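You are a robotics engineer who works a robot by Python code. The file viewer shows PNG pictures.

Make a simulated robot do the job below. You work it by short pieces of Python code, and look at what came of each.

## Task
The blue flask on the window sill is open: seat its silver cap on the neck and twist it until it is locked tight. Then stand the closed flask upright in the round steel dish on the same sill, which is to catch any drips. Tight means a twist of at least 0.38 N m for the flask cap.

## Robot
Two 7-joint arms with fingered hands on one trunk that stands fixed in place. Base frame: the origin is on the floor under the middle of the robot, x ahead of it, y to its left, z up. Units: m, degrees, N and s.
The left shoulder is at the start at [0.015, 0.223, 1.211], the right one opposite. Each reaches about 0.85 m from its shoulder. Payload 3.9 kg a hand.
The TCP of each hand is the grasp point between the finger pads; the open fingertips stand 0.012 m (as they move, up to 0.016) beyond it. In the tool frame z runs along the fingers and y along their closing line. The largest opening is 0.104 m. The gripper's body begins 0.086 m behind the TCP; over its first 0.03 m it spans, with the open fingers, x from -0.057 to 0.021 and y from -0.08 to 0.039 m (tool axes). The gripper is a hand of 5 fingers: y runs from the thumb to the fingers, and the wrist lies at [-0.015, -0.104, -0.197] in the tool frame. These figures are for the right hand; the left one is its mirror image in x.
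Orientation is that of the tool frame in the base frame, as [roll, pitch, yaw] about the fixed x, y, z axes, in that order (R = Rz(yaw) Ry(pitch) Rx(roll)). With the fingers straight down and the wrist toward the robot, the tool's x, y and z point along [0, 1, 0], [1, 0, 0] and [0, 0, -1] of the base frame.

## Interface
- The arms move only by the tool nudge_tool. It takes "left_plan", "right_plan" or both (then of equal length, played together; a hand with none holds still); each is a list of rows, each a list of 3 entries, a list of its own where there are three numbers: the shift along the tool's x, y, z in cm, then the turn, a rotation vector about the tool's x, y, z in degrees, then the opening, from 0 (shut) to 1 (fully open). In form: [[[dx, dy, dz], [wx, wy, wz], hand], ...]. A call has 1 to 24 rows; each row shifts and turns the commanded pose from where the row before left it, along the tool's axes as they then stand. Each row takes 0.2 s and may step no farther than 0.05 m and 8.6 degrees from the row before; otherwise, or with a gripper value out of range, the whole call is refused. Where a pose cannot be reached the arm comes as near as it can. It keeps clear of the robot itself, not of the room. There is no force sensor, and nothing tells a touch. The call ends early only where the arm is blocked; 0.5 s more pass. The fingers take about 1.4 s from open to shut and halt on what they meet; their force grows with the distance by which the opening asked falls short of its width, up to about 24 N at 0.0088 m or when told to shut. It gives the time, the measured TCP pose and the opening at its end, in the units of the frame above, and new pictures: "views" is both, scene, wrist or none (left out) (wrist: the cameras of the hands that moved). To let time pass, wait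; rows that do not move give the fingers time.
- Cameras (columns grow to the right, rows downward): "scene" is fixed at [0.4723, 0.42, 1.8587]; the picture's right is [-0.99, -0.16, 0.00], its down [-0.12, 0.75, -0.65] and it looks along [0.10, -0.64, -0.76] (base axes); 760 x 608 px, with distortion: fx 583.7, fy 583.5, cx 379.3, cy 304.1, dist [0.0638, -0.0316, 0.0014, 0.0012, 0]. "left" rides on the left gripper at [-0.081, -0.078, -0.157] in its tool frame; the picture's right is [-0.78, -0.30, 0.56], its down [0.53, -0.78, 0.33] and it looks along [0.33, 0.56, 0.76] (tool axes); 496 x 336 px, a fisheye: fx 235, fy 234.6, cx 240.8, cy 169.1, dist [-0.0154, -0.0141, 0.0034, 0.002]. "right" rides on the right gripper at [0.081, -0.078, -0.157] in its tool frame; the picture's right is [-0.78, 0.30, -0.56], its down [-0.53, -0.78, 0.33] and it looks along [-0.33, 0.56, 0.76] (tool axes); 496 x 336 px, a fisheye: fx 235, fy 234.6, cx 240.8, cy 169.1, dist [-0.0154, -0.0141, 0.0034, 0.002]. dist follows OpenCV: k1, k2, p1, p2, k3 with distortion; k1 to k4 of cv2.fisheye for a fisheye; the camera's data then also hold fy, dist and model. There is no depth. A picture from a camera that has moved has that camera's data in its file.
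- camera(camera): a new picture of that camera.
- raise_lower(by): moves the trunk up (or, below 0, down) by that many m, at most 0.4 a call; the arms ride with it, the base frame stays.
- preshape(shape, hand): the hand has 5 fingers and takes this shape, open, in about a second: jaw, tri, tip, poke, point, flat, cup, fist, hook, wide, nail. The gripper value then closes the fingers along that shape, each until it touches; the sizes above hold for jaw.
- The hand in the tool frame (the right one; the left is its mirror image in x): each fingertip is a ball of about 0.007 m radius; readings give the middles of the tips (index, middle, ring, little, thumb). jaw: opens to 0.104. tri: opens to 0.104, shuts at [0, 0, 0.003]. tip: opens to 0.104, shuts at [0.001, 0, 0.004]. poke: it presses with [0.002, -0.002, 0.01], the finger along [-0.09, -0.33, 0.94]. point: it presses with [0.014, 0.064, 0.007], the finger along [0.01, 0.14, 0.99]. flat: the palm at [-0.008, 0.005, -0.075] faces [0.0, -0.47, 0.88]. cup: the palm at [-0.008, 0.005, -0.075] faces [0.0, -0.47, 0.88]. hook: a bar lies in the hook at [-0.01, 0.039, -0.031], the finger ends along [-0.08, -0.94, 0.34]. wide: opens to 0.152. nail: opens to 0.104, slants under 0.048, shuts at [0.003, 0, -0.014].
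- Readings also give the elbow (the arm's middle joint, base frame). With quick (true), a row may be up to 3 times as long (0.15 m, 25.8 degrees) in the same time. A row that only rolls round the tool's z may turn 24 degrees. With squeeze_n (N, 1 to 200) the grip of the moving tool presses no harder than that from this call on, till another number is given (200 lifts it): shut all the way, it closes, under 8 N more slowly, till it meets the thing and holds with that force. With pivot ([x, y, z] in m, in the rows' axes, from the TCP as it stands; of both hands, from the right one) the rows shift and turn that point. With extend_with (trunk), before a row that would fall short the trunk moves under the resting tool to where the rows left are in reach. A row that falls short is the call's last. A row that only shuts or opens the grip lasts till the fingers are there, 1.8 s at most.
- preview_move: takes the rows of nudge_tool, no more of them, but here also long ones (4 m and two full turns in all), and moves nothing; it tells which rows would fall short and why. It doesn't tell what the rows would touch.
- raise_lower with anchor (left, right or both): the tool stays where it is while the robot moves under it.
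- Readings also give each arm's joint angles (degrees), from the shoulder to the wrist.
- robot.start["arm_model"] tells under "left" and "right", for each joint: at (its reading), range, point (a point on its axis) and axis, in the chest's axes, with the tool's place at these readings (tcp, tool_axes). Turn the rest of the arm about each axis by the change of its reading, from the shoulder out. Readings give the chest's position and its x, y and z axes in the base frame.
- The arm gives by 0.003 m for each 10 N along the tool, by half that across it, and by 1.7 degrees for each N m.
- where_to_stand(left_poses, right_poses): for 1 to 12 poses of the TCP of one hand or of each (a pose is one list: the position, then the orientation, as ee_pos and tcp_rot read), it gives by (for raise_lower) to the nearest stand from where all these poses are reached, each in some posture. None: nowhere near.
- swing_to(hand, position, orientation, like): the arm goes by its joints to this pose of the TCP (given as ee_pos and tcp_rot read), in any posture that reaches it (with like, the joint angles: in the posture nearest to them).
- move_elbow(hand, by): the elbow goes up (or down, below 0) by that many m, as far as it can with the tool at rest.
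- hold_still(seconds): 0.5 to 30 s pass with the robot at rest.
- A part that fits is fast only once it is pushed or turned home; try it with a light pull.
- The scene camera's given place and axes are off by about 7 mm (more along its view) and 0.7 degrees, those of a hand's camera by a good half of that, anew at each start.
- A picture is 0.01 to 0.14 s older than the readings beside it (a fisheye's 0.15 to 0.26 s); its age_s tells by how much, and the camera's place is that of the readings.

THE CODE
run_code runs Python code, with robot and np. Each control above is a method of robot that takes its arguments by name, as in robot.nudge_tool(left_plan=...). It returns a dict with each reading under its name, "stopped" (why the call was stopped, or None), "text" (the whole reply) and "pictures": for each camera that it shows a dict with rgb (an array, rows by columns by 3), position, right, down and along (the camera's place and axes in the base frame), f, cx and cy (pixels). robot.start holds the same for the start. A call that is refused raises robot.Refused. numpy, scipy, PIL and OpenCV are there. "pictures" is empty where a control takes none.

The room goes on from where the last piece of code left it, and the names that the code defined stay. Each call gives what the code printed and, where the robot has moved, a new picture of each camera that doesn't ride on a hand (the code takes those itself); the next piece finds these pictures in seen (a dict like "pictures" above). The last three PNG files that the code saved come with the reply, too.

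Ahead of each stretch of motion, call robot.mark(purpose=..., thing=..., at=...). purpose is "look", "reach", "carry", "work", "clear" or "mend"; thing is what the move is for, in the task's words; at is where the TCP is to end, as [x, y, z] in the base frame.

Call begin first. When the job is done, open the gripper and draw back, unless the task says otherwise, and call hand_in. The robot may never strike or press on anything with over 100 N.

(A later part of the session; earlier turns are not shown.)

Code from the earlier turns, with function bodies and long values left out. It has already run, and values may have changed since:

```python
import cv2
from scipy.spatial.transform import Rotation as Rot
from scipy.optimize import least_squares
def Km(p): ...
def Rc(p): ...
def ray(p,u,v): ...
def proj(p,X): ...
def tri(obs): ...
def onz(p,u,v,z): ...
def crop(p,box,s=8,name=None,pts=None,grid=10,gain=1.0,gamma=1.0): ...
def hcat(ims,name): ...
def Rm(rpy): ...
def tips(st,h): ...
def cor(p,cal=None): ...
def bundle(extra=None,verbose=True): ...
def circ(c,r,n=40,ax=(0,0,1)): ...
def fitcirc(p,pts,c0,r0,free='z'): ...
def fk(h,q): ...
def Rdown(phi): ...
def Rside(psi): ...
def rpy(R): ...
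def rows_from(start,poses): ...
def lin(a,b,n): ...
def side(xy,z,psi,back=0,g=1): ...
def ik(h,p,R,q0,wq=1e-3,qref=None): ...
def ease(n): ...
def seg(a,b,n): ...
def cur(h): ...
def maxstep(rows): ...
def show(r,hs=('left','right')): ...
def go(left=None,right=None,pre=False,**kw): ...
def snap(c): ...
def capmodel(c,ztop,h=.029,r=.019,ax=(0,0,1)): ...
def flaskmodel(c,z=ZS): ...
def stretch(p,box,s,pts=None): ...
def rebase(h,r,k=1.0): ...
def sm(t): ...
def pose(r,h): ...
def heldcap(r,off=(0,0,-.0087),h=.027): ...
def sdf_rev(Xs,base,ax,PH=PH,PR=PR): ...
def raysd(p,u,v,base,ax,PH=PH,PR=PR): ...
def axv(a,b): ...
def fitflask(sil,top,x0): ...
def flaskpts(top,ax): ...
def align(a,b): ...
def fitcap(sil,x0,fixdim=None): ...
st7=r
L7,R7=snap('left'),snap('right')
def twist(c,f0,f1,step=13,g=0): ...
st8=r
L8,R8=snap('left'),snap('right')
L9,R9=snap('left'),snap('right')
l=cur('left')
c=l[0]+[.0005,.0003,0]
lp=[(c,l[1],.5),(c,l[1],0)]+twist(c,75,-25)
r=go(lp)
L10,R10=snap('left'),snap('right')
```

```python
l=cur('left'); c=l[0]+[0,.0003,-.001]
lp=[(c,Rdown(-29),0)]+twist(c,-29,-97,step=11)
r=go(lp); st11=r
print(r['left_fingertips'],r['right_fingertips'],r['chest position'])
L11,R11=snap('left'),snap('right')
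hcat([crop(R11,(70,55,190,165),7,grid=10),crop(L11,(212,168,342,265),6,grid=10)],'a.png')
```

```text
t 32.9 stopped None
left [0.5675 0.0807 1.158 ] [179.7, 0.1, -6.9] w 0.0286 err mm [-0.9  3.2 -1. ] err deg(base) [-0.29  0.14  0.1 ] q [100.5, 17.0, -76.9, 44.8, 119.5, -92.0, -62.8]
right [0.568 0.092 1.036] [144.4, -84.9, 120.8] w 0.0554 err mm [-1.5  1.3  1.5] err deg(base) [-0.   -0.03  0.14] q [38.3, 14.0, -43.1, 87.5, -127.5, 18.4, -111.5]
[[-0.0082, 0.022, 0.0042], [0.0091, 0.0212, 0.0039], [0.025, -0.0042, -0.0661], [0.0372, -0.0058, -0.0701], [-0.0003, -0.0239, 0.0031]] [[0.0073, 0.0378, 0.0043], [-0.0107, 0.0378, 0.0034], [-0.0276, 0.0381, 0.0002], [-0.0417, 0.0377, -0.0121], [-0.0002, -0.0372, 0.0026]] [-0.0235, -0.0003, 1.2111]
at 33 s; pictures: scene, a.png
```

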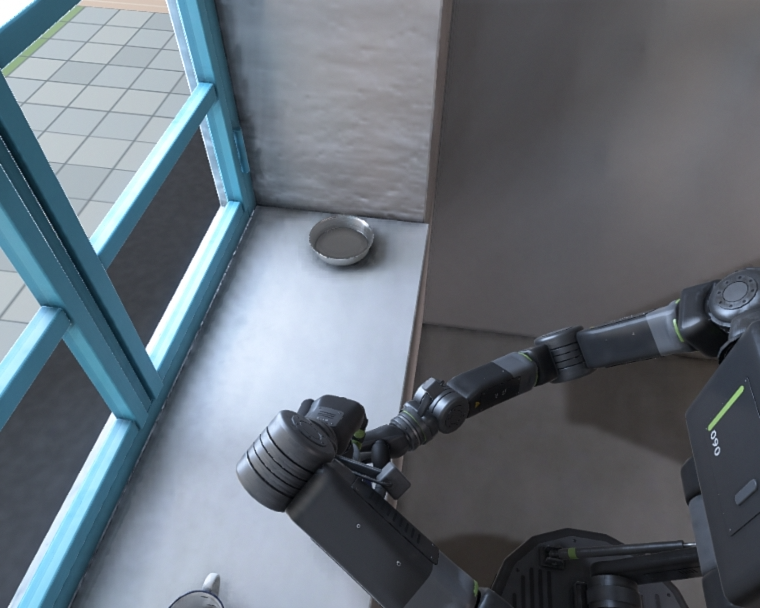

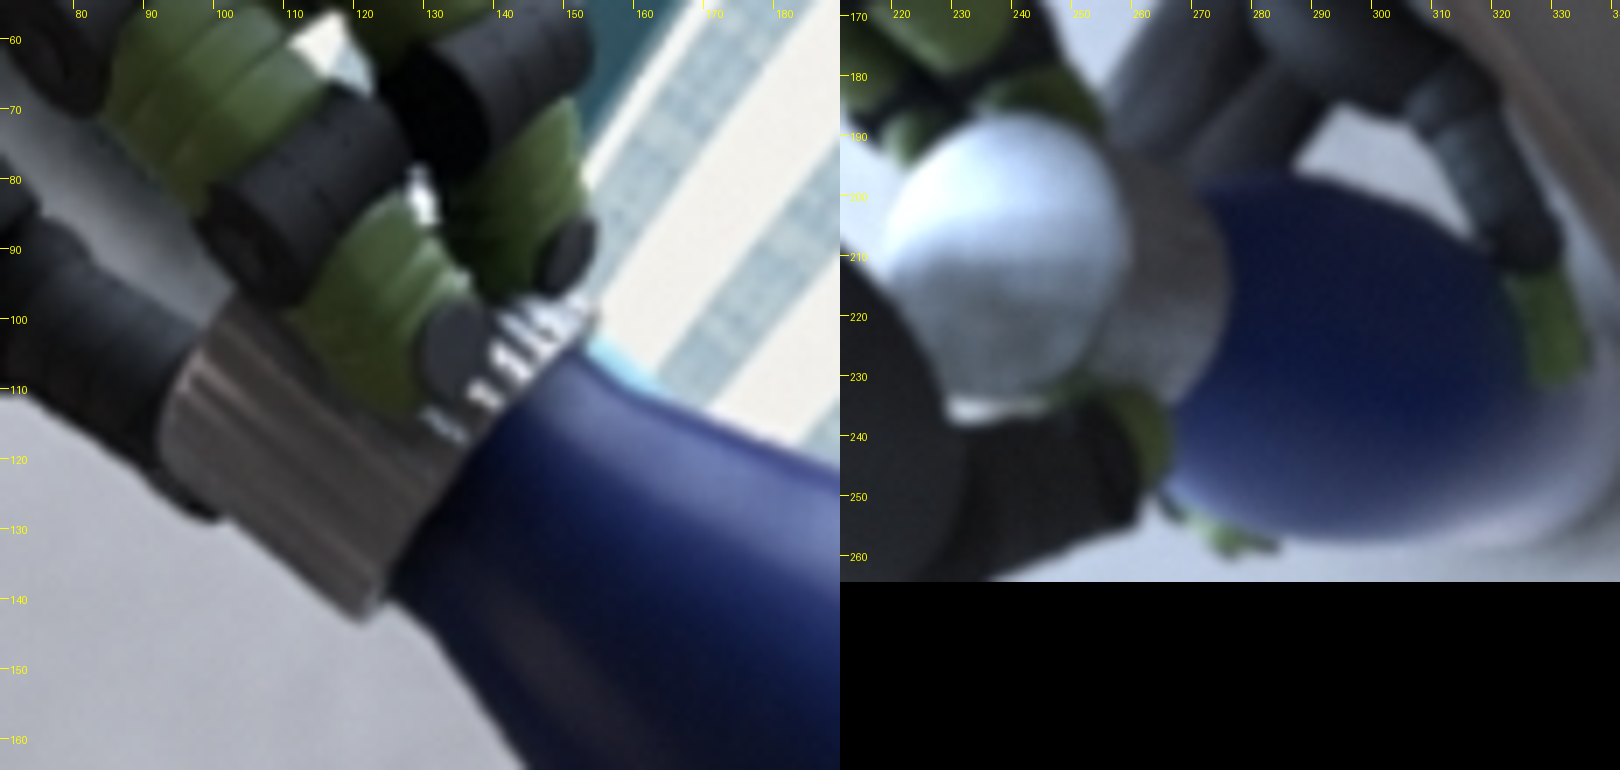

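```python
l=cur('left'); c=l[0]
robot.mark(purpose='work',thing='regrip the silver cap and twist it clockwise until tight',at=c.tolist())
lp=[(c,l[1],.56)]+twist(c,-97,75,step=20,g=.56)+[(c,Rdown(75),0)]
r=go(lp); st12=r
print(r['left_fingertips'],r['right_fingertips'],r['chest position'])
L12,R12=snap('left'),snap('right')
if r['stopped'] is None and .026<r['left_width']<.032:
    r=go(twist(c,75,15,step=11)); st13=r
    print(r['left_fingertips'],r['right_fingertips'],r['chest position'])
    L13,R13=snap('left'),snap('right')
    hcat([crop(R13,(70,55,190,165),7,grid=10),crop(L13,(212,168,342,265),6,grid=10)],'b.png')
hcat([crop(R12,(70,55,190,165),7,grid=10),crop(L12,(212,168,342,265),6,grid=10)],'a.png')
```

```text
t 38.7 stopped None
left [0.5677 0.0805 1.158 ] [-179.9, 0.1, 165.1] w 0.0285 err mm [-0.7  3.  -1. ] err deg(base) [-0.12 -0.07  0.1 ] q [116.1, -0.6, -109.7, 52.9, 89.7, -110.2, 118.4]
right [0.5684 0.0919 1.036 ] [144.4, -84.9, 120.8] w 0.0554 err mm [-1.1  1.2  1.5] err deg(base) [-0.   -0.03  0.14] q [38.6, 14.2, -43.6, 87.0, -126.8, 17.8, -111.8]
[[-0.0095, 0.0224, 0.0038], [0.0104, 0.0214, 0.004], [0.025, -0.0067, -0.0615], [0.0369, -0.0079, -0.0669], [-0.0017, -0.0236, 0.003]] [[0.0054, 0.0368, 0.0038], [-0.0103, 0.0385, 0.0027], [-0.0276, 0.0381, 0.0002], [-0.043, 0.0383, -0.0129], [-0.0002, -0.0372, 0.0026]] [-0.0248, -0.0015, 1.2126]
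t 41.6 stopped None
left [0.5696 0.0801 1.1595] [-179.7, -0.2, 105.4] w 0.028 err mm [1.2 2.6 0.5] err deg(base) [0.11 0.34 0.4 ] q [119.0, 20.2, -104.6, 83.5, 80.5, -80.6, 78.4]
right [0.5686 0.0904 1.0366] [144.4, -84.9, 120.8] w 0.0553 err mm [-0.9 -0.3  2.1] err deg(base) [-0.   -0.03  0.14] q [38.5, 14.1, -43.3, 87.3, -127.2, 18.1, -111.6]
[[-0.0095, 0.0224, 0.0038], [0.0089, 0.022, 0.0039], [0.0252, -0.0056, -0.0651], [0.0368, -0.0058, -0.0714], [-0.0001, -0.0249, 0.0038]] [[0.0065, 0.0383, 0.0039], [-0.0111, 0.0382, 0.0044], [-0.0276, 0.0381, 0.0002], [-0.0419, 0.0381, -0.0119], [-0.0002, -0.0372, 0.0026]] [-0.0234, -0.0003, 1.2122]
at 42 s; pictures: scene, b.png, a.png
```

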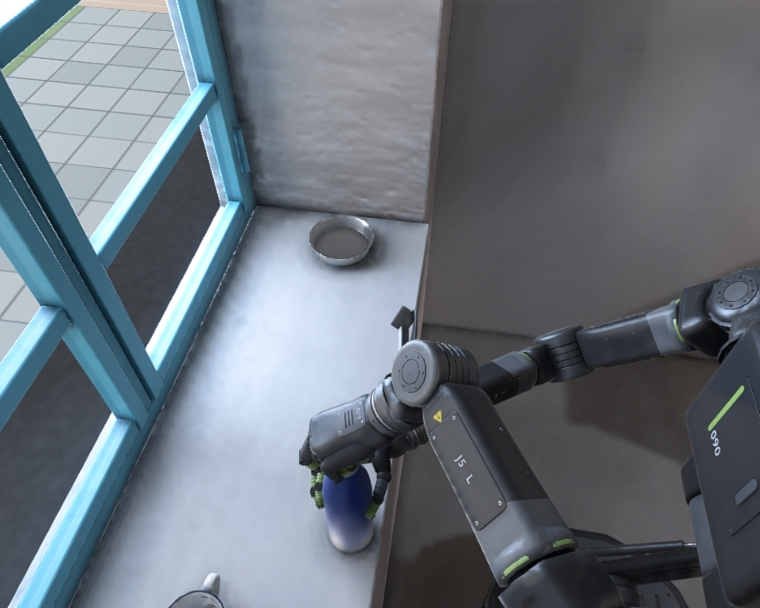

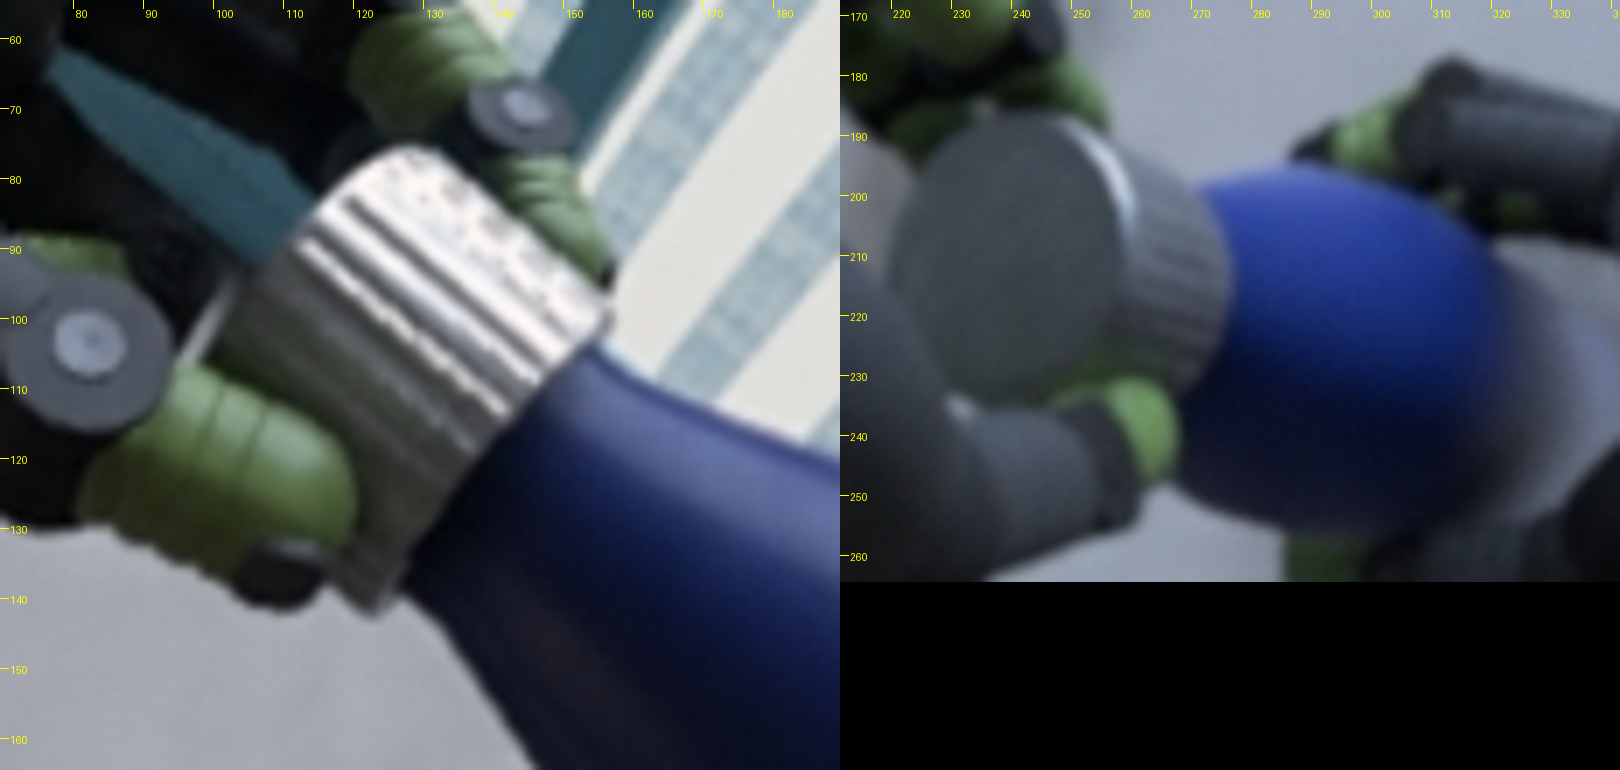

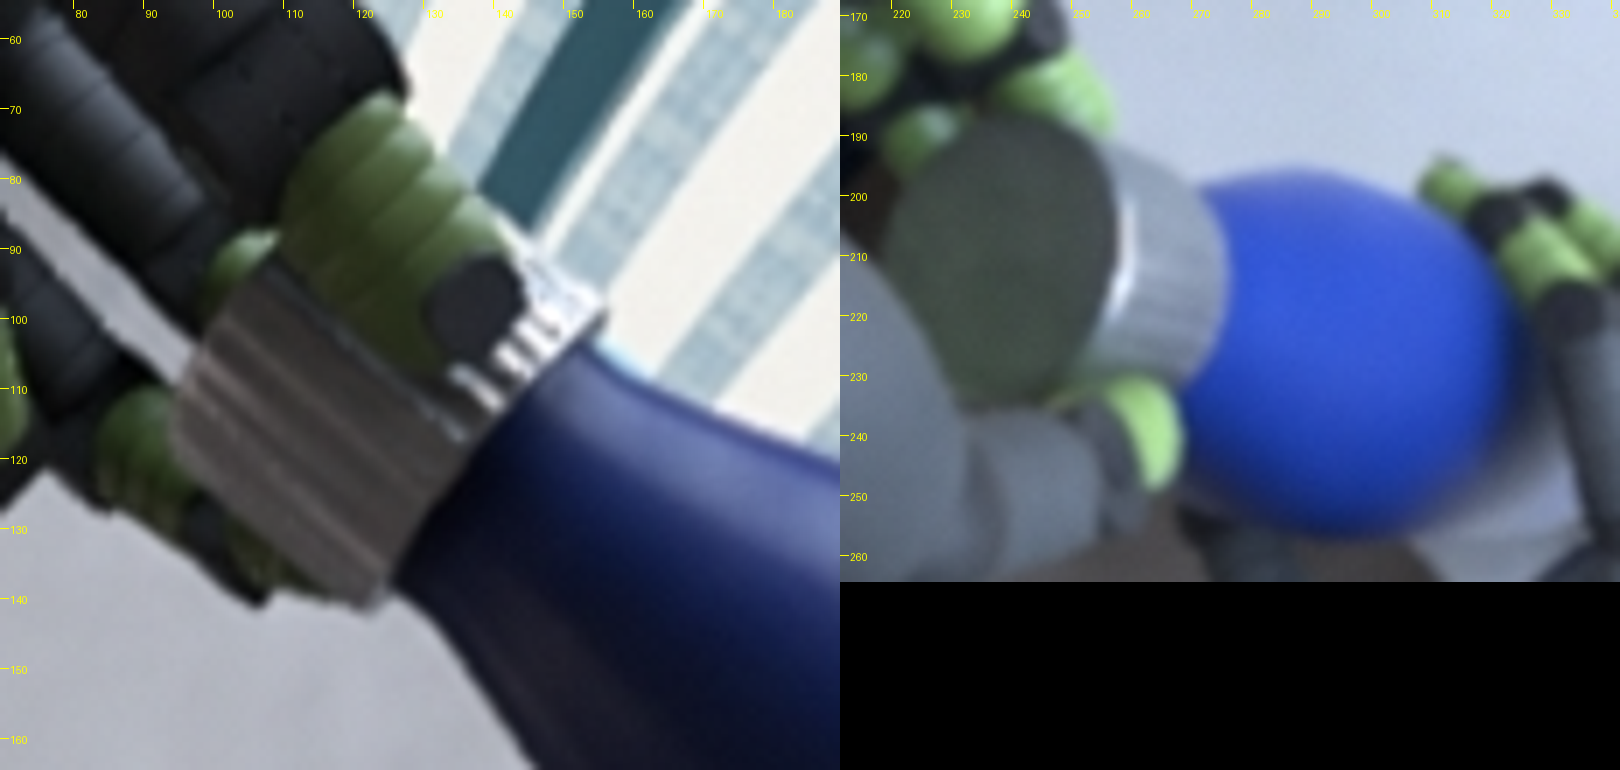

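```python
def step(f0,f1,dz=0,stepdeg=10,name='a.png'):
    c=cur('left')[0]+[0,0,dz]
    lp=twist(c,f0,f1,step=stepdeg)
    r=go(lp); print(r['left_fingertips'],r['right_fingertips'],r['chest position'])
    Lx,Rx=snap('left'),snap('right')
    hcat([crop(Rx,(70,55,190,165),7,grid=10),crop(Lx,(212,168,342,265),6,grid=10)],name)
    return r,Lx,Rx
st14,L14,R14=step(15,-30,-.0005)
```

```text
t 43.4 stopped None
left [0.5687 0.0811 1.1594] [179.9, 0.0, 60.3] w 0.0275 err mm [0.3 3.6 0.9] err deg(base) [-0.05 -0.09  0.3 ] q [111.9, 30.7, -95.2, 83.8, 91.6, -63.5, 26.4]
right [0.5684 0.0906 1.0366] [144.8, -84.9, 120.3] w 0.0548 err mm [-1.1 -0.1  2.1] err deg(base) [-0.02 -0.    0.04] q [38.4, 14.0, -43.0, 87.5, -127.6, 18.5, -111.3]
[[-0.0095, 0.0224, 0.0038], [0.0089, 0.022, 0.0039], [0.0252, -0.0056, -0.0651], [0.0368, -0.0058, -0.0714], [-0.0001, -0.0249, 0.0038]] [[0.0063, 0.0377, 0.0035], [-0.0111, 0.0382, 0.0044], [-0.0276, 0.0381, 0.0002], [-0.0433, 0.0378, -0.0123], [-0.0002, -0.0372, 0.0026]] [-0.0228, 0.0005, 1.2104]
at 43 s; pictures: scene, a.png
```

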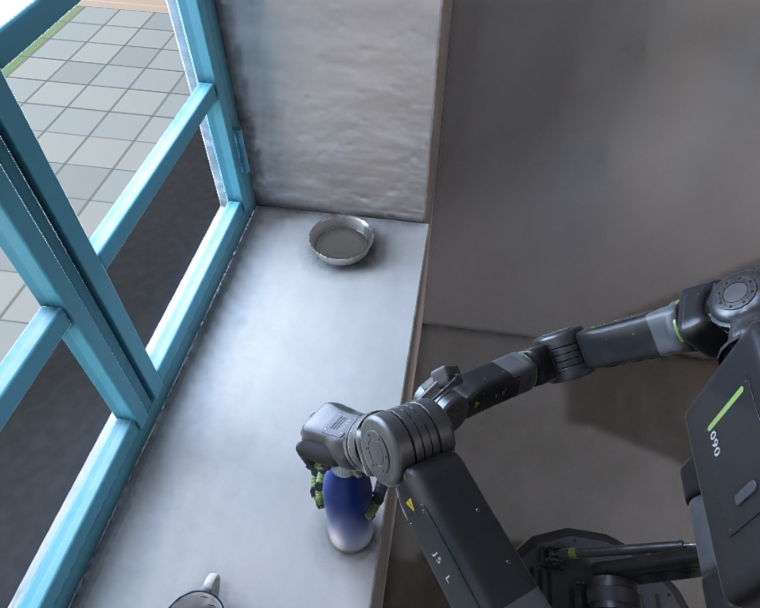

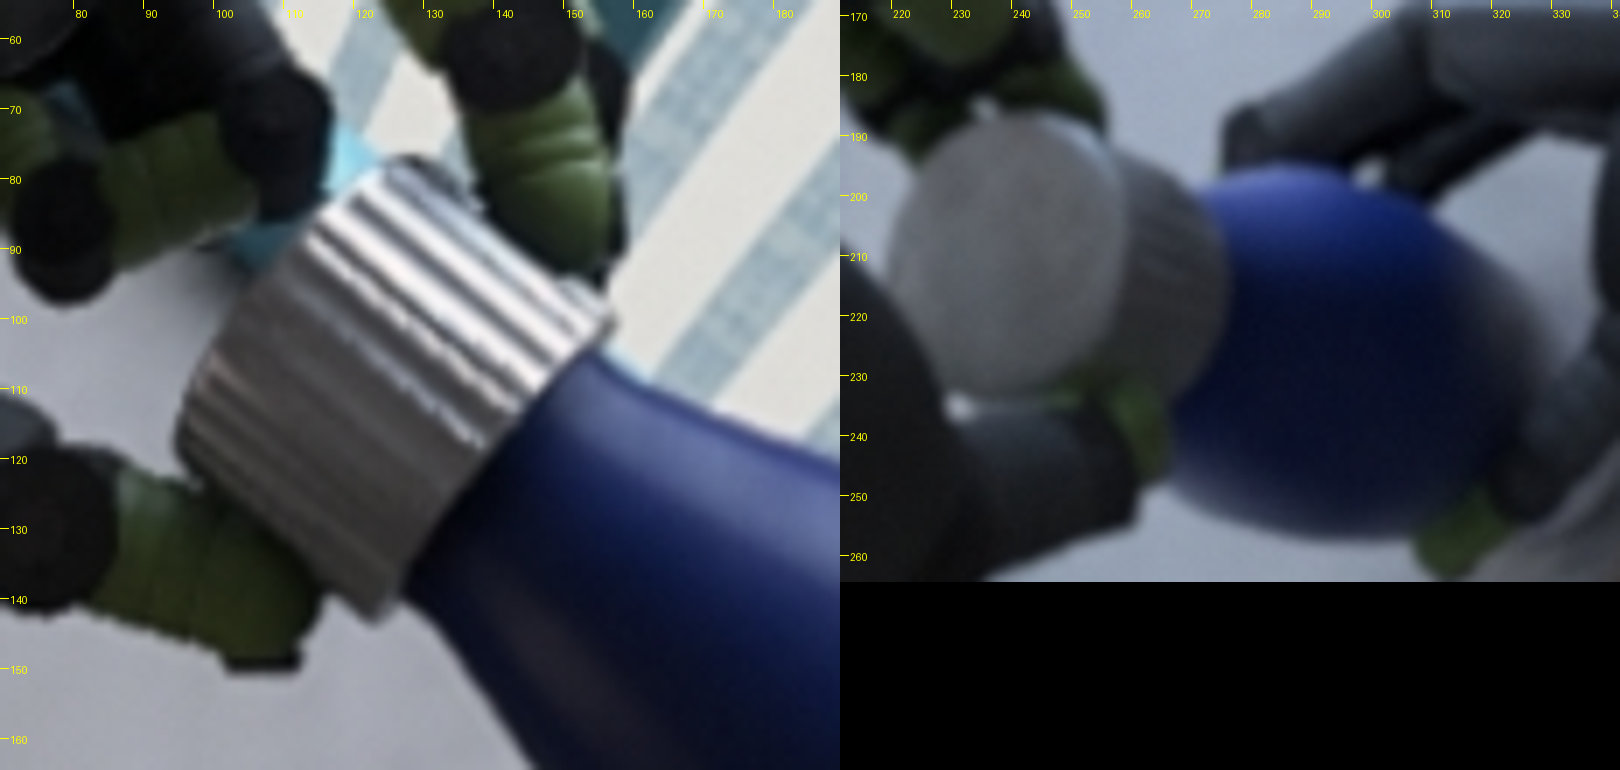

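```python
st15,L15,R15=step(-30,-97,-.0005,11)
```

```text
t 45.6 stopped None
left [0.5686 0.0791 1.1582] [180.0, 0.1, -6.7] w 0.0275 err mm [0.2 1.6 0.2] err deg(base) [0.01 0.1  0.3 ] q [101.6, 17.1, -79.6, 44.8, 121.6, -91.0, -63.0]
right [0.5684 0.0906 1.0365] [144.8, -84.8, 120.3] w 0.0546 err mm [-1.1 -0.1  2. ] err deg(base) [-0.11 -0.05  0.04] q [38.3, 13.9, -42.8, 87.7, -128.0, 18.7, -111.2]
[[-0.0095, 0.0224, 0.0038], [0.0097, 0.0209, 0.004], [0.0253, -0.0043, -0.0651], [0.0368, -0.0058, -0.0714], [-0.0001, -0.0249, 0.0038]] [[0.0063, 0.0377, 0.0035], [-0.0111, 0.0382, 0.0044], [-0.0276, 0.0381, 0.0002], [-0.0433, 0.0378, -0.0123], [-0.0002, -0.0372, 0.0026]] [-0.0224, 0.0007, 1.2097]
at 46 s; pictures: scene, a.png
```

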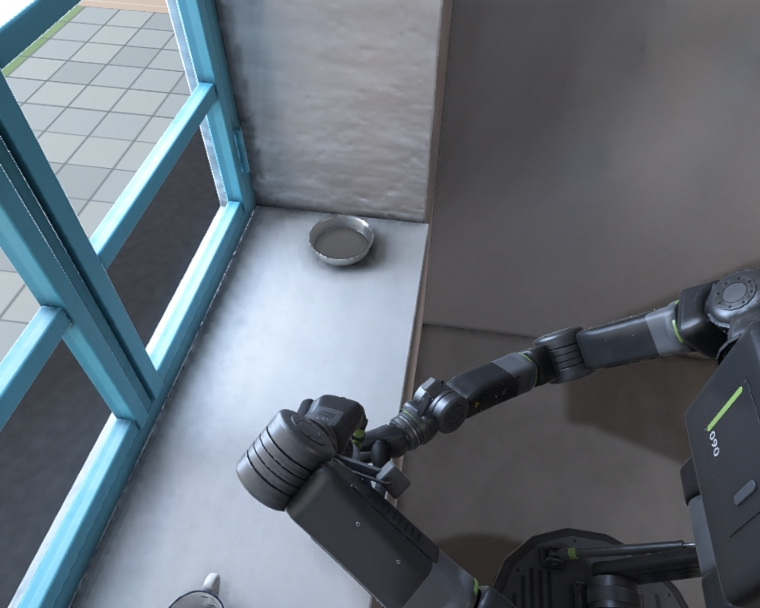

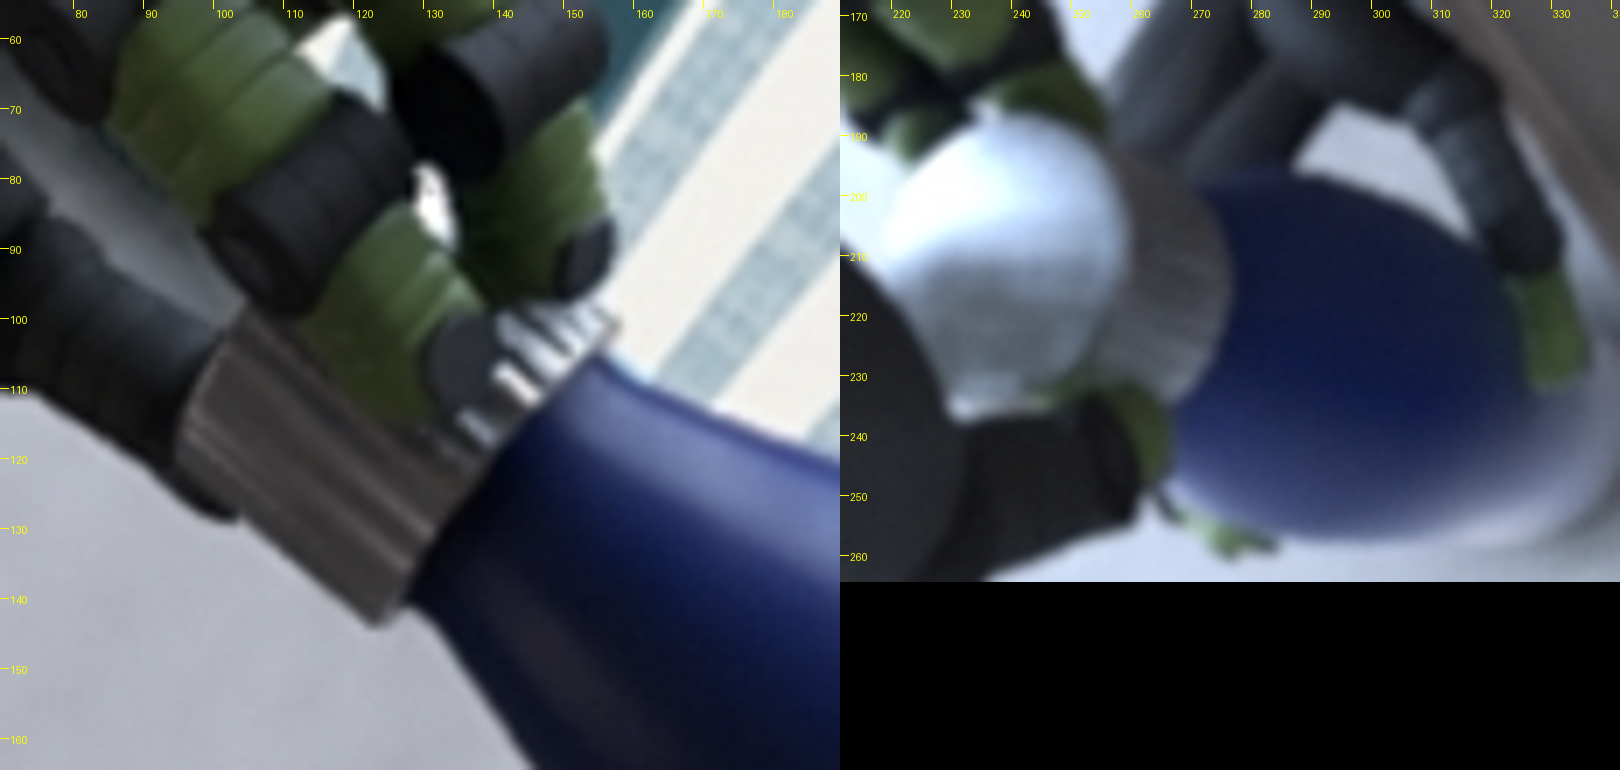

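```python
from scipy.ndimage import map_coordinates
def sil_pts(p):
    a=p['rgb'].astype(float); g=a.mean(2); out=[]
    for v in (150,156,162,168,174,180,186):   # left outline of the shoulder
        u0=int(136+(v-150)*.73); row=g[v,u0-7:u0+8]; th=(row[:3].mean()+row[-3:].mean())/2; i=np.where(row<th)[0][0]
        out.append((u0-7+i-1+(row[i-1]-th)/(row[i-1]-row[i]),v))
    ch=a[...,0]
    for u in (166,172,178,184,190,196,202,208):
        v0=int(112+(u-166)*.41); col=ch[v0-6:v0+7,u]; gr=np.diff(col); i=gr.argmin(); w=np.clip(-gr[max(i-1,0):i+2],0,None); 
        out.append((u,v0-6+.5+(np.arange(max(i-1,0),i+2)[:len(w)]*w).sum()/w.sum()))
    return np.array(out)
def capdepth(p):
    s=sil_pts(p); A=np.polyfit(s[:7,1],s[:7,0],1); B=np.polyfit(s[7:,0],s[7:,1],1)
    v=(B[0]*A[1]+B[1])/(1-B[0]*A[0]); apex=np.array([A[0]*v+A[1],v]); d=np.array([.778,.628]); n=np.array([.628,-.778])
    a=p['rgb'].astype(float); ch=(a[...,2]-a[...,0])/(a.sum(2)+30); res=[]
    for off in (0,2,4,6):
        t=np.arange(10,50,.1); P=apex+np.outer(t,d)+off*n; c=map_coordinates(ch,[P[:,1],P[:,0]],order=1)
        hi=c[-60:].mean(); i=np.where(c<hi*.5)[0][-1]; res.append(t[i])
    return apex.round(1),np.round(np.mean(res),2)
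for ang,p in [(0,R7),(172,R8),(172,R9),(272,R10),(344,R11),(344,R12),(404,R13),(449,R14),(516,R15)]: print(ang,capdepth(p))
```

```text
0 (array([89.5, 80.9]), np.float64(45.0))
172 (array([87.4, 82.4]), np.float64(45.9))
Traceback (most recent call last):
  File "code33", line 21, in <module>
    for ang,p in [(0,R7),(172,R8),(172,R9),(272,R10),(344,R11),(344,R12),(404,R13),(449,R14),(516,R15)]: print(ang,capdepth(p))
                                                                                                                   ~~~~~~~~^^^
  File "code33", line 19, in capdepth
    hi=c[-60:].mean(); i=np.where(c<hi*.5)[0][-1]; res.append(t[i])
                         ~~~~~~~~~~~~~~~~~~~~^^^^
IndexError: index -1 is out of bounds for axis 0 with size 0
at 46 s; pictures: none, as the robot has not moved
```

```python
def capdepth(p):
    s=sil_pts(p); A=np.polyfit(s[:7,1],s[:7,0],1); B=np.polyfit(s[7:,0],s[7:,1],1)
    v=(B[0]*A[1]+B[1])/(1-B[0]*A[0]); apex=np.array([A[0]*v+A[1],v]); d=np.array([.778,.628]); n=np.array([.628,-.778])
    a=p['rgb'].astype(float); ch=(a[...,2]-a[...,0])/(a.sum(2)+30); res=[]
    for off in (-4,-2,0,2,4):
        t=np.arange(45,80,.1); P=apex+np.outer(t,d)+off*n; c=map_coordinates(ch,[P[:,1],P[:,0]],order=1)
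        hi=c[-60:].mean(); i=np.where(c<hi*.4)[0][-1]; res.append(t[i])
    e=apex+np.mean(res)*d
    return apex.round(1),round(float(np.mean(res)),2),round(float(e@d),2)
for ang,p in [(0,R7),(172,R8),(172,R9),(272,R10),(344,R11),(344,R12),(404,R13),(449,R14),(516,R15)]: print(ang,capdepth(p))
```

```text
0 (array([89.5, 80.9]), 56.96, 177.39)
172 (array([87.4, 82.4]), 60.4, 180.17)
172 (array([88.5, 81.7]), 59.16, 179.33)
272 (array([87.3, 80.7]), 62.58, 181.19)
344 (array([87.4, 82.2]), 62.36, 181.94)
344 (array([87.9, 80.4]), 63.32, 182.2)
404 (array([89.3, 80.6]), 63.14, 183.17)
449 (array([87.8, 80.2]), 65.68, 184.3)
516 (array([88.5, 81.3]), 65.2, 185.1)
at 46 s; pictures: none, as the robot has not moved
```

```python
l=cur('left'); c=l[0]
robot.mark(purpose='work',thing='regrip the silver cap and twist it clockwise until tight',at=c.tolist())
lp=[(c+[0,0,-.0005],l[1],.56)]+twist(c+[0,0,-.0005],-97,75,step=20,g=.56)+[(c+[0,0,-.0005],Rdown(75),0)]
r=go(lp); st16=r
print(r['left_fingertips'],r['right_fingertips'],r['chest position'])
L16,R16=snap('left'),snap('right'); print(capdepth(R16))
if r['stopped'] is None and .026<r['left_width']<.032:
    st17,L17,R17=step(75,15,-.0005,11); print(capdepth(R17))
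```

```text
t 51.0 stopped None
left [0.5683 0.0788 1.1586] [-179.9, 0.1, 165.3] w 0.0317 err mm [-0.1  1.3  1.1] err deg(base) [-0.12 -0.07  0.3 ] q [116.9, -1.0, -111.3, 52.7, 91.3, -109.5, 118.5]
right [0.5682 0.0901 1.0362] [145.0, -85.0, 120.2] w 0.0544 err mm [-1.3 -0.6  1.7] err deg(base) [0.06 0.06 0.14] q [38.5, 14.1, -43.3, 87.3, -127.2, 18.3, -111.5]
[[-0.0095, 0.0224, 0.0038], [0.0091, 0.021, 0.0039], [0.0249, -0.0069, -0.0578], [0.0359, -0.0082, -0.0643], [-0.0001, -0.0249, 0.0038]] [[0.0066, 0.0377, 0.004], [-0.0096, 0.0383, 0.0042], [-0.0276, 0.0381, 0.0002], [-0.0424, 0.0382, -0.0124], [0.0, -0.0362, 0.003]] [-0.0233, 0.0004, 1.2106]
(array([89.3, 80.8]), 64.26, 184.42)
t 53.1 stopped None
left [0.5682 0.0781 1.1585] [-180.0, 0.0, 105.8] w 0.0278 err mm [-0.2  0.6  1.5] err deg(base) [-0.   0.   0.8] q [119.6, 19.8, -105.6, 83.8, 80.8, -80.0, 79.5]
right [0.57   0.092  1.0355] [145.0, -84.7, 119.4] w 0.0507 err mm [0.5 1.3 1. ] err deg(base) [-0.2  -0.09 -0.66] q [37.5, 12.9, -42.0, 87.3, -129.8, 18.9, -110.9]
[[-0.0088, 0.0228, 0.0042], [0.01, 0.0174, 0.0034], [0.0248, -0.0041, -0.0654], [0.037, -0.0061, -0.071], [-0.0084, -0.0242, 0.0043]] [[0.0051, 0.0333, 0.0036], [-0.011, 0.0354, 0.003], [-0.0273, 0.0364, 0.0], [-0.0424, 0.0382, -0.0124], [0.0019, -0.0316, 0.0018]] [-0.0238, 0.0005, 1.2106]
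(array([97.8, 86.9]), 52.14, 182.77)
at 53 s; pictures: scene, a.png
```

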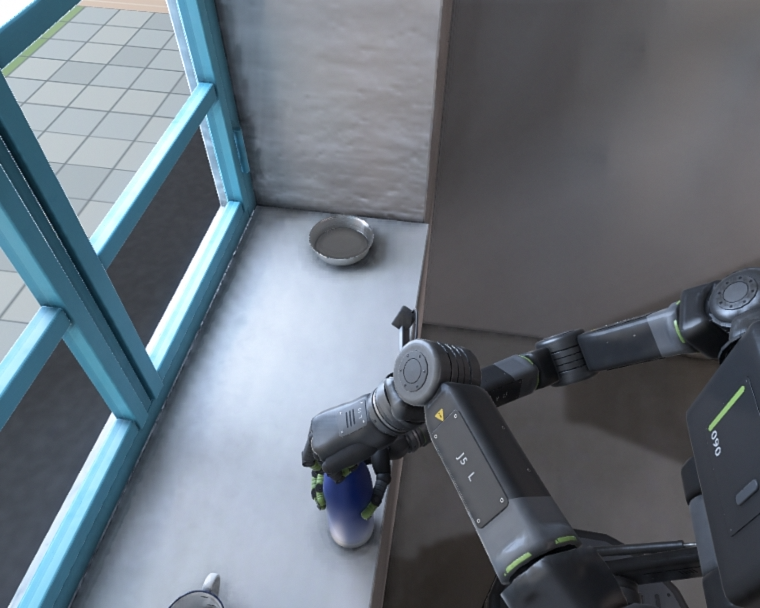

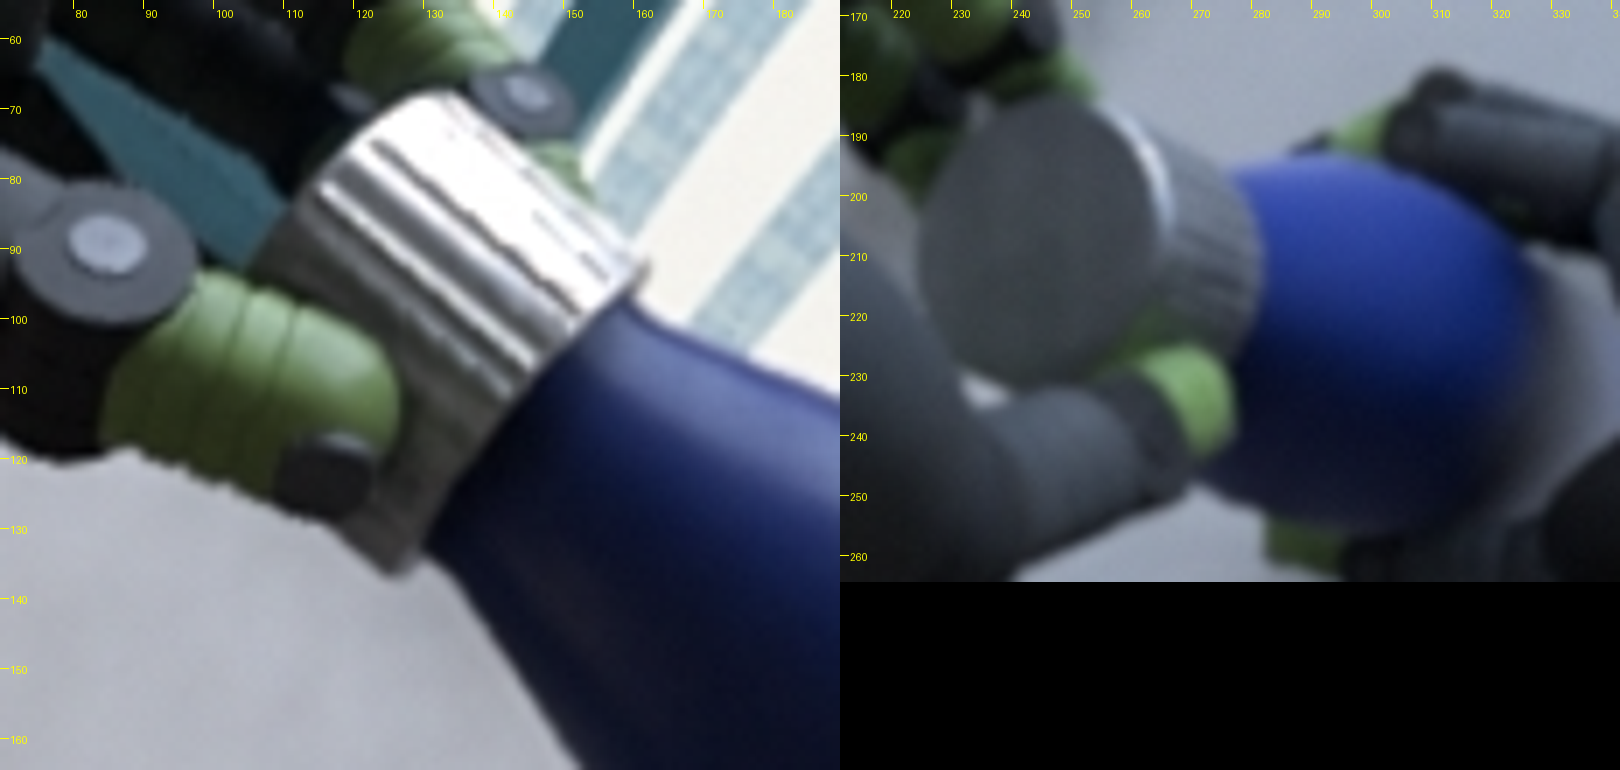

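```python
def relrot(pa,pb,mask,depthfun=None):
    ga=cv2.cvtColor(pa['rgb'],cv2.COLOR_RGB2GRAY);gb=cv2.cvtColor(pb['rgb'],cv2.COLOR_RGB2GRAY)
    gb=np.clip((gb-gb[mask>0].mean())*ga[mask>0].std()/gb[mask>0].std()+ga[mask>0].mean(),0,255).astype(np.uint8)
    f0=cv2.goodFeaturesToTrack(ga,150,.01,5,mask=mask); f1,s,e=cv2.calcOpticalFlowPyrLK(ga,gb,f0,None,winSize=(15,15),maxLevel=2)
    f0,f1=f0[s[:,0]==1,0],f1[s[:,0]==1,0]
    A=np.array([ray(pa,*q)[1] for q in f0]);B=np.array([ray(pa,*q)[1] for q in f1])
    s=least_squares(lambda w:(Rot.from_rotvec(np.radians(w)).apply(B)-A).ravel()*235,np.zeros(3),loss='cauchy',f_scale=.2)
    return s.x.round(2),len(f0),np.median(abs(s.fun)).round(2)
m=np.zeros((336,496),np.uint8); cv2.fillPoly(m,[np.array([(180,8),(290,5),(315,35),(215,115),(175,100),(165,70)])],255)
for n,p in [('R9',R9),('R10',R10),('R11',R11),('R12',R12),('R13',R13),('R14',R14),('R15',R15),('R16',R16),('R17',R17)]: print(n,relrot(R9,p,m))
hcat([crop(R16,(0,0,496,336),2,grid=20)],'a.png'); hcat([crop(R17,(0,0,496,336),2,grid=20)],'b.png')
hcat([crop(L13,(100,0,496,336),2,grid=20),crop(L17,(100,0,496,336),2,grid=20)],'c.png')
```

```text
R9 (array([-0., -0.,  0.]), 92, np.float64(0.0))
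R10 (array([-0.11, -0.08, -0.06]), 92, np.float64(0.03))
R11 (array([-0.1 , -0.04, -0.05]), 92, np.float64(0.02))
R12 (array([-0.05, -0.08, -0.  ]), 92, np.float64(0.02))
R13 (array([-0.09, -0.12, -0.07]), 92, np.float64(0.03))
R14 (array([-0.11,  0.01, -0.09]), 92, np.float64(0.03))
R15 (array([-0.08, -0.03, -0.11]), 92, np.float64(0.03))
R16 (array([-0.05,  0.04, -0.03]), 92, np.float64(0.03))
R17 (array([-0.34, -0.09, -0.77]), 92, np.float64(0.04))
at 53 s; pictures: a.png, b.png, c.png
```

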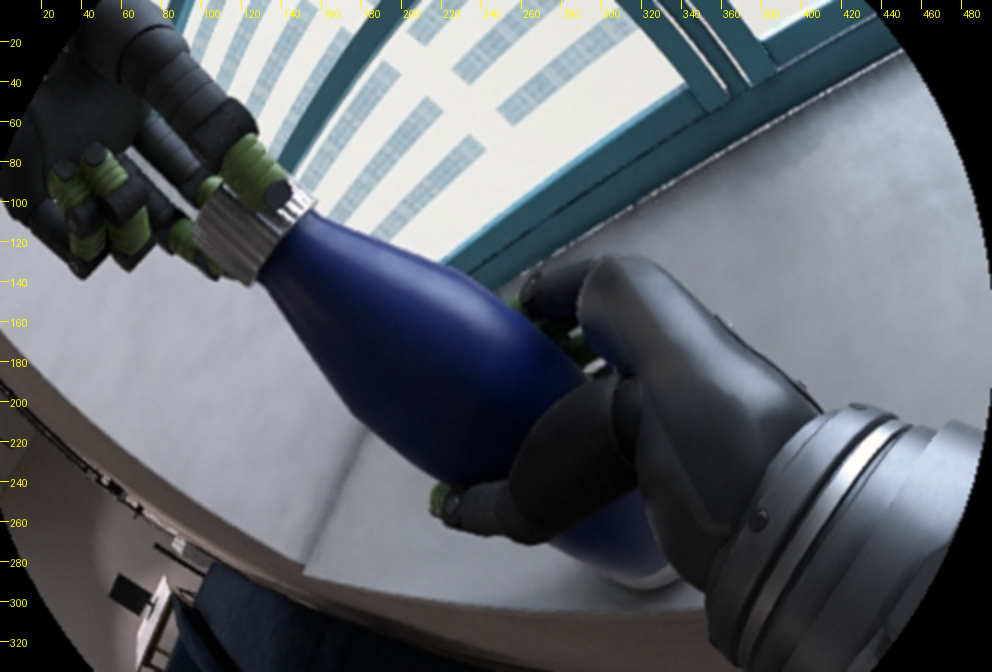

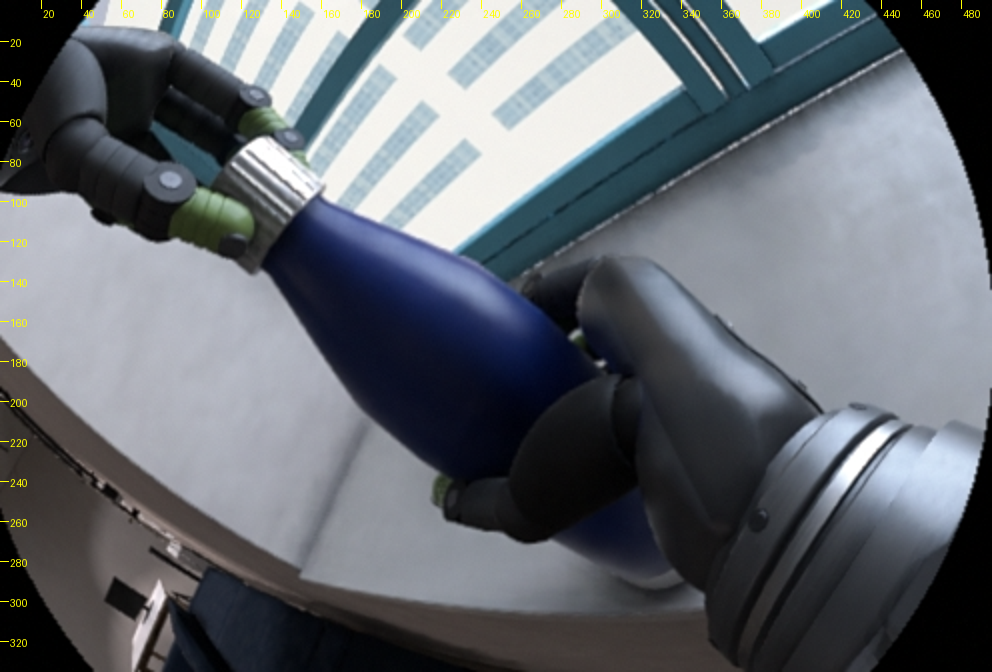

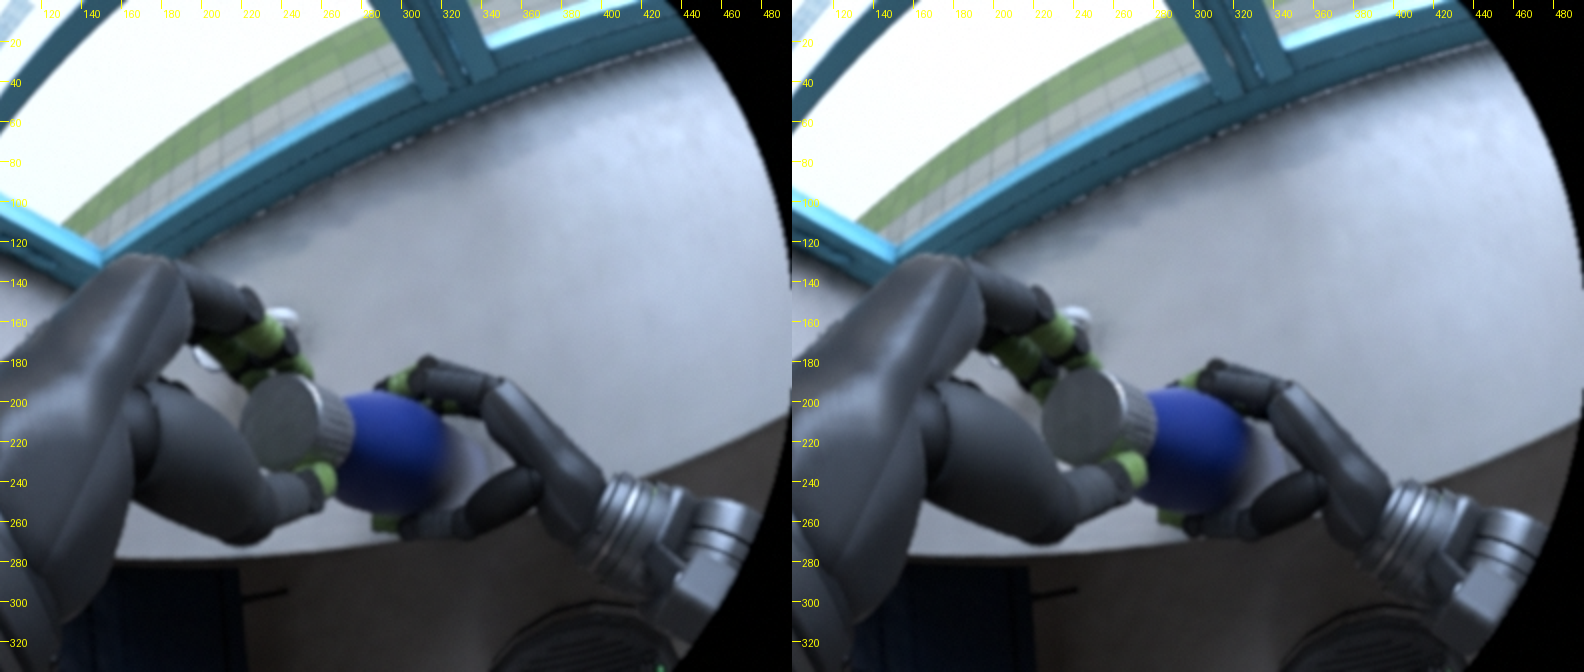

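```python
mL=np.zeros((336,496),np.uint8); cv2.fillPoly(mL,[np.array([(135,105),(200,45),(280,8),(285,30),(205,75),(150,115)])],255)
print('left vs same pose, free-running',relrot(L13,L17,mL))
mL2=np.zeros((336,496),np.uint8); cv2.fillPoly(mL2,[np.array([(40,90),(110,10),(400,5),(400,30),(260,90),(150,120),(100,115)])],255)
print(relrot(L13,L17,mL2))
c=cur('left')[0]
r=go([(c,Rdown(f),0) for f in (11,7,3,1)]); st18=r
print(r['left_fingertips'],r['right_fingertips'],r['chest position'])
L18,R18=snap('left'),snap('right'); print(relrot(R9,R18,m))
hcat([crop(R18,(70,45,200,165),7,grid=10),crop(L18,(212,168,342,265),6,grid=10)],'a.png')
crop(R18,(0,0,496,336),2,'b.png',grid=20)
```

```text
left vs same pose, free-running (array([-0.13, -0.26,  0.66]), 80, np.float64(0.09))
(array([-0.09, -0.2 ,  0.63]), 146, np.float64(0.15))
t 54.4 stopped None
left [0.5697 0.0805 1.1603] [179.6, 0.0, 91.2] w 0.0098 err mm [1.3 3.  3.3] err deg(base) [ 0.01 -0.4   0.2 ] q [118.3, 24.6, -103.9, 86.0, 81.4, -72.1, 64.9]
right [0.5673 0.0894 1.0383] [140.5, -84.6, 124.5] w 0.0499 err mm [-2.2 -1.3  3.8] err deg(base) [-0.06 -0.5  -0.04] q [38.1, 14.3, -43.3, 87.5, -127.4, 17.7, -111.8]
[[-0.0103, 0.0129, 0.0039], [0.0086, 0.0079, 0.0016], [0.0248, -0.0041, -0.0654], [0.037, -0.0061, -0.071], [0.0081, -0.0002, -0.0041]] [[0.0064, 0.0306, 0.0032], [-0.0098, 0.0334, 0.003], [-0.0268, 0.0352, 0.001], [-0.0424, 0.0382, -0.0124], [0.0003, -0.0328, 0.0019]] [-0.0246, 0.0013, 1.2125]
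(array([-0.07, -0.32, -0.25]), 92, np.float64(0.03))
at 54 s; pictures: scene, a.png, b.png
```

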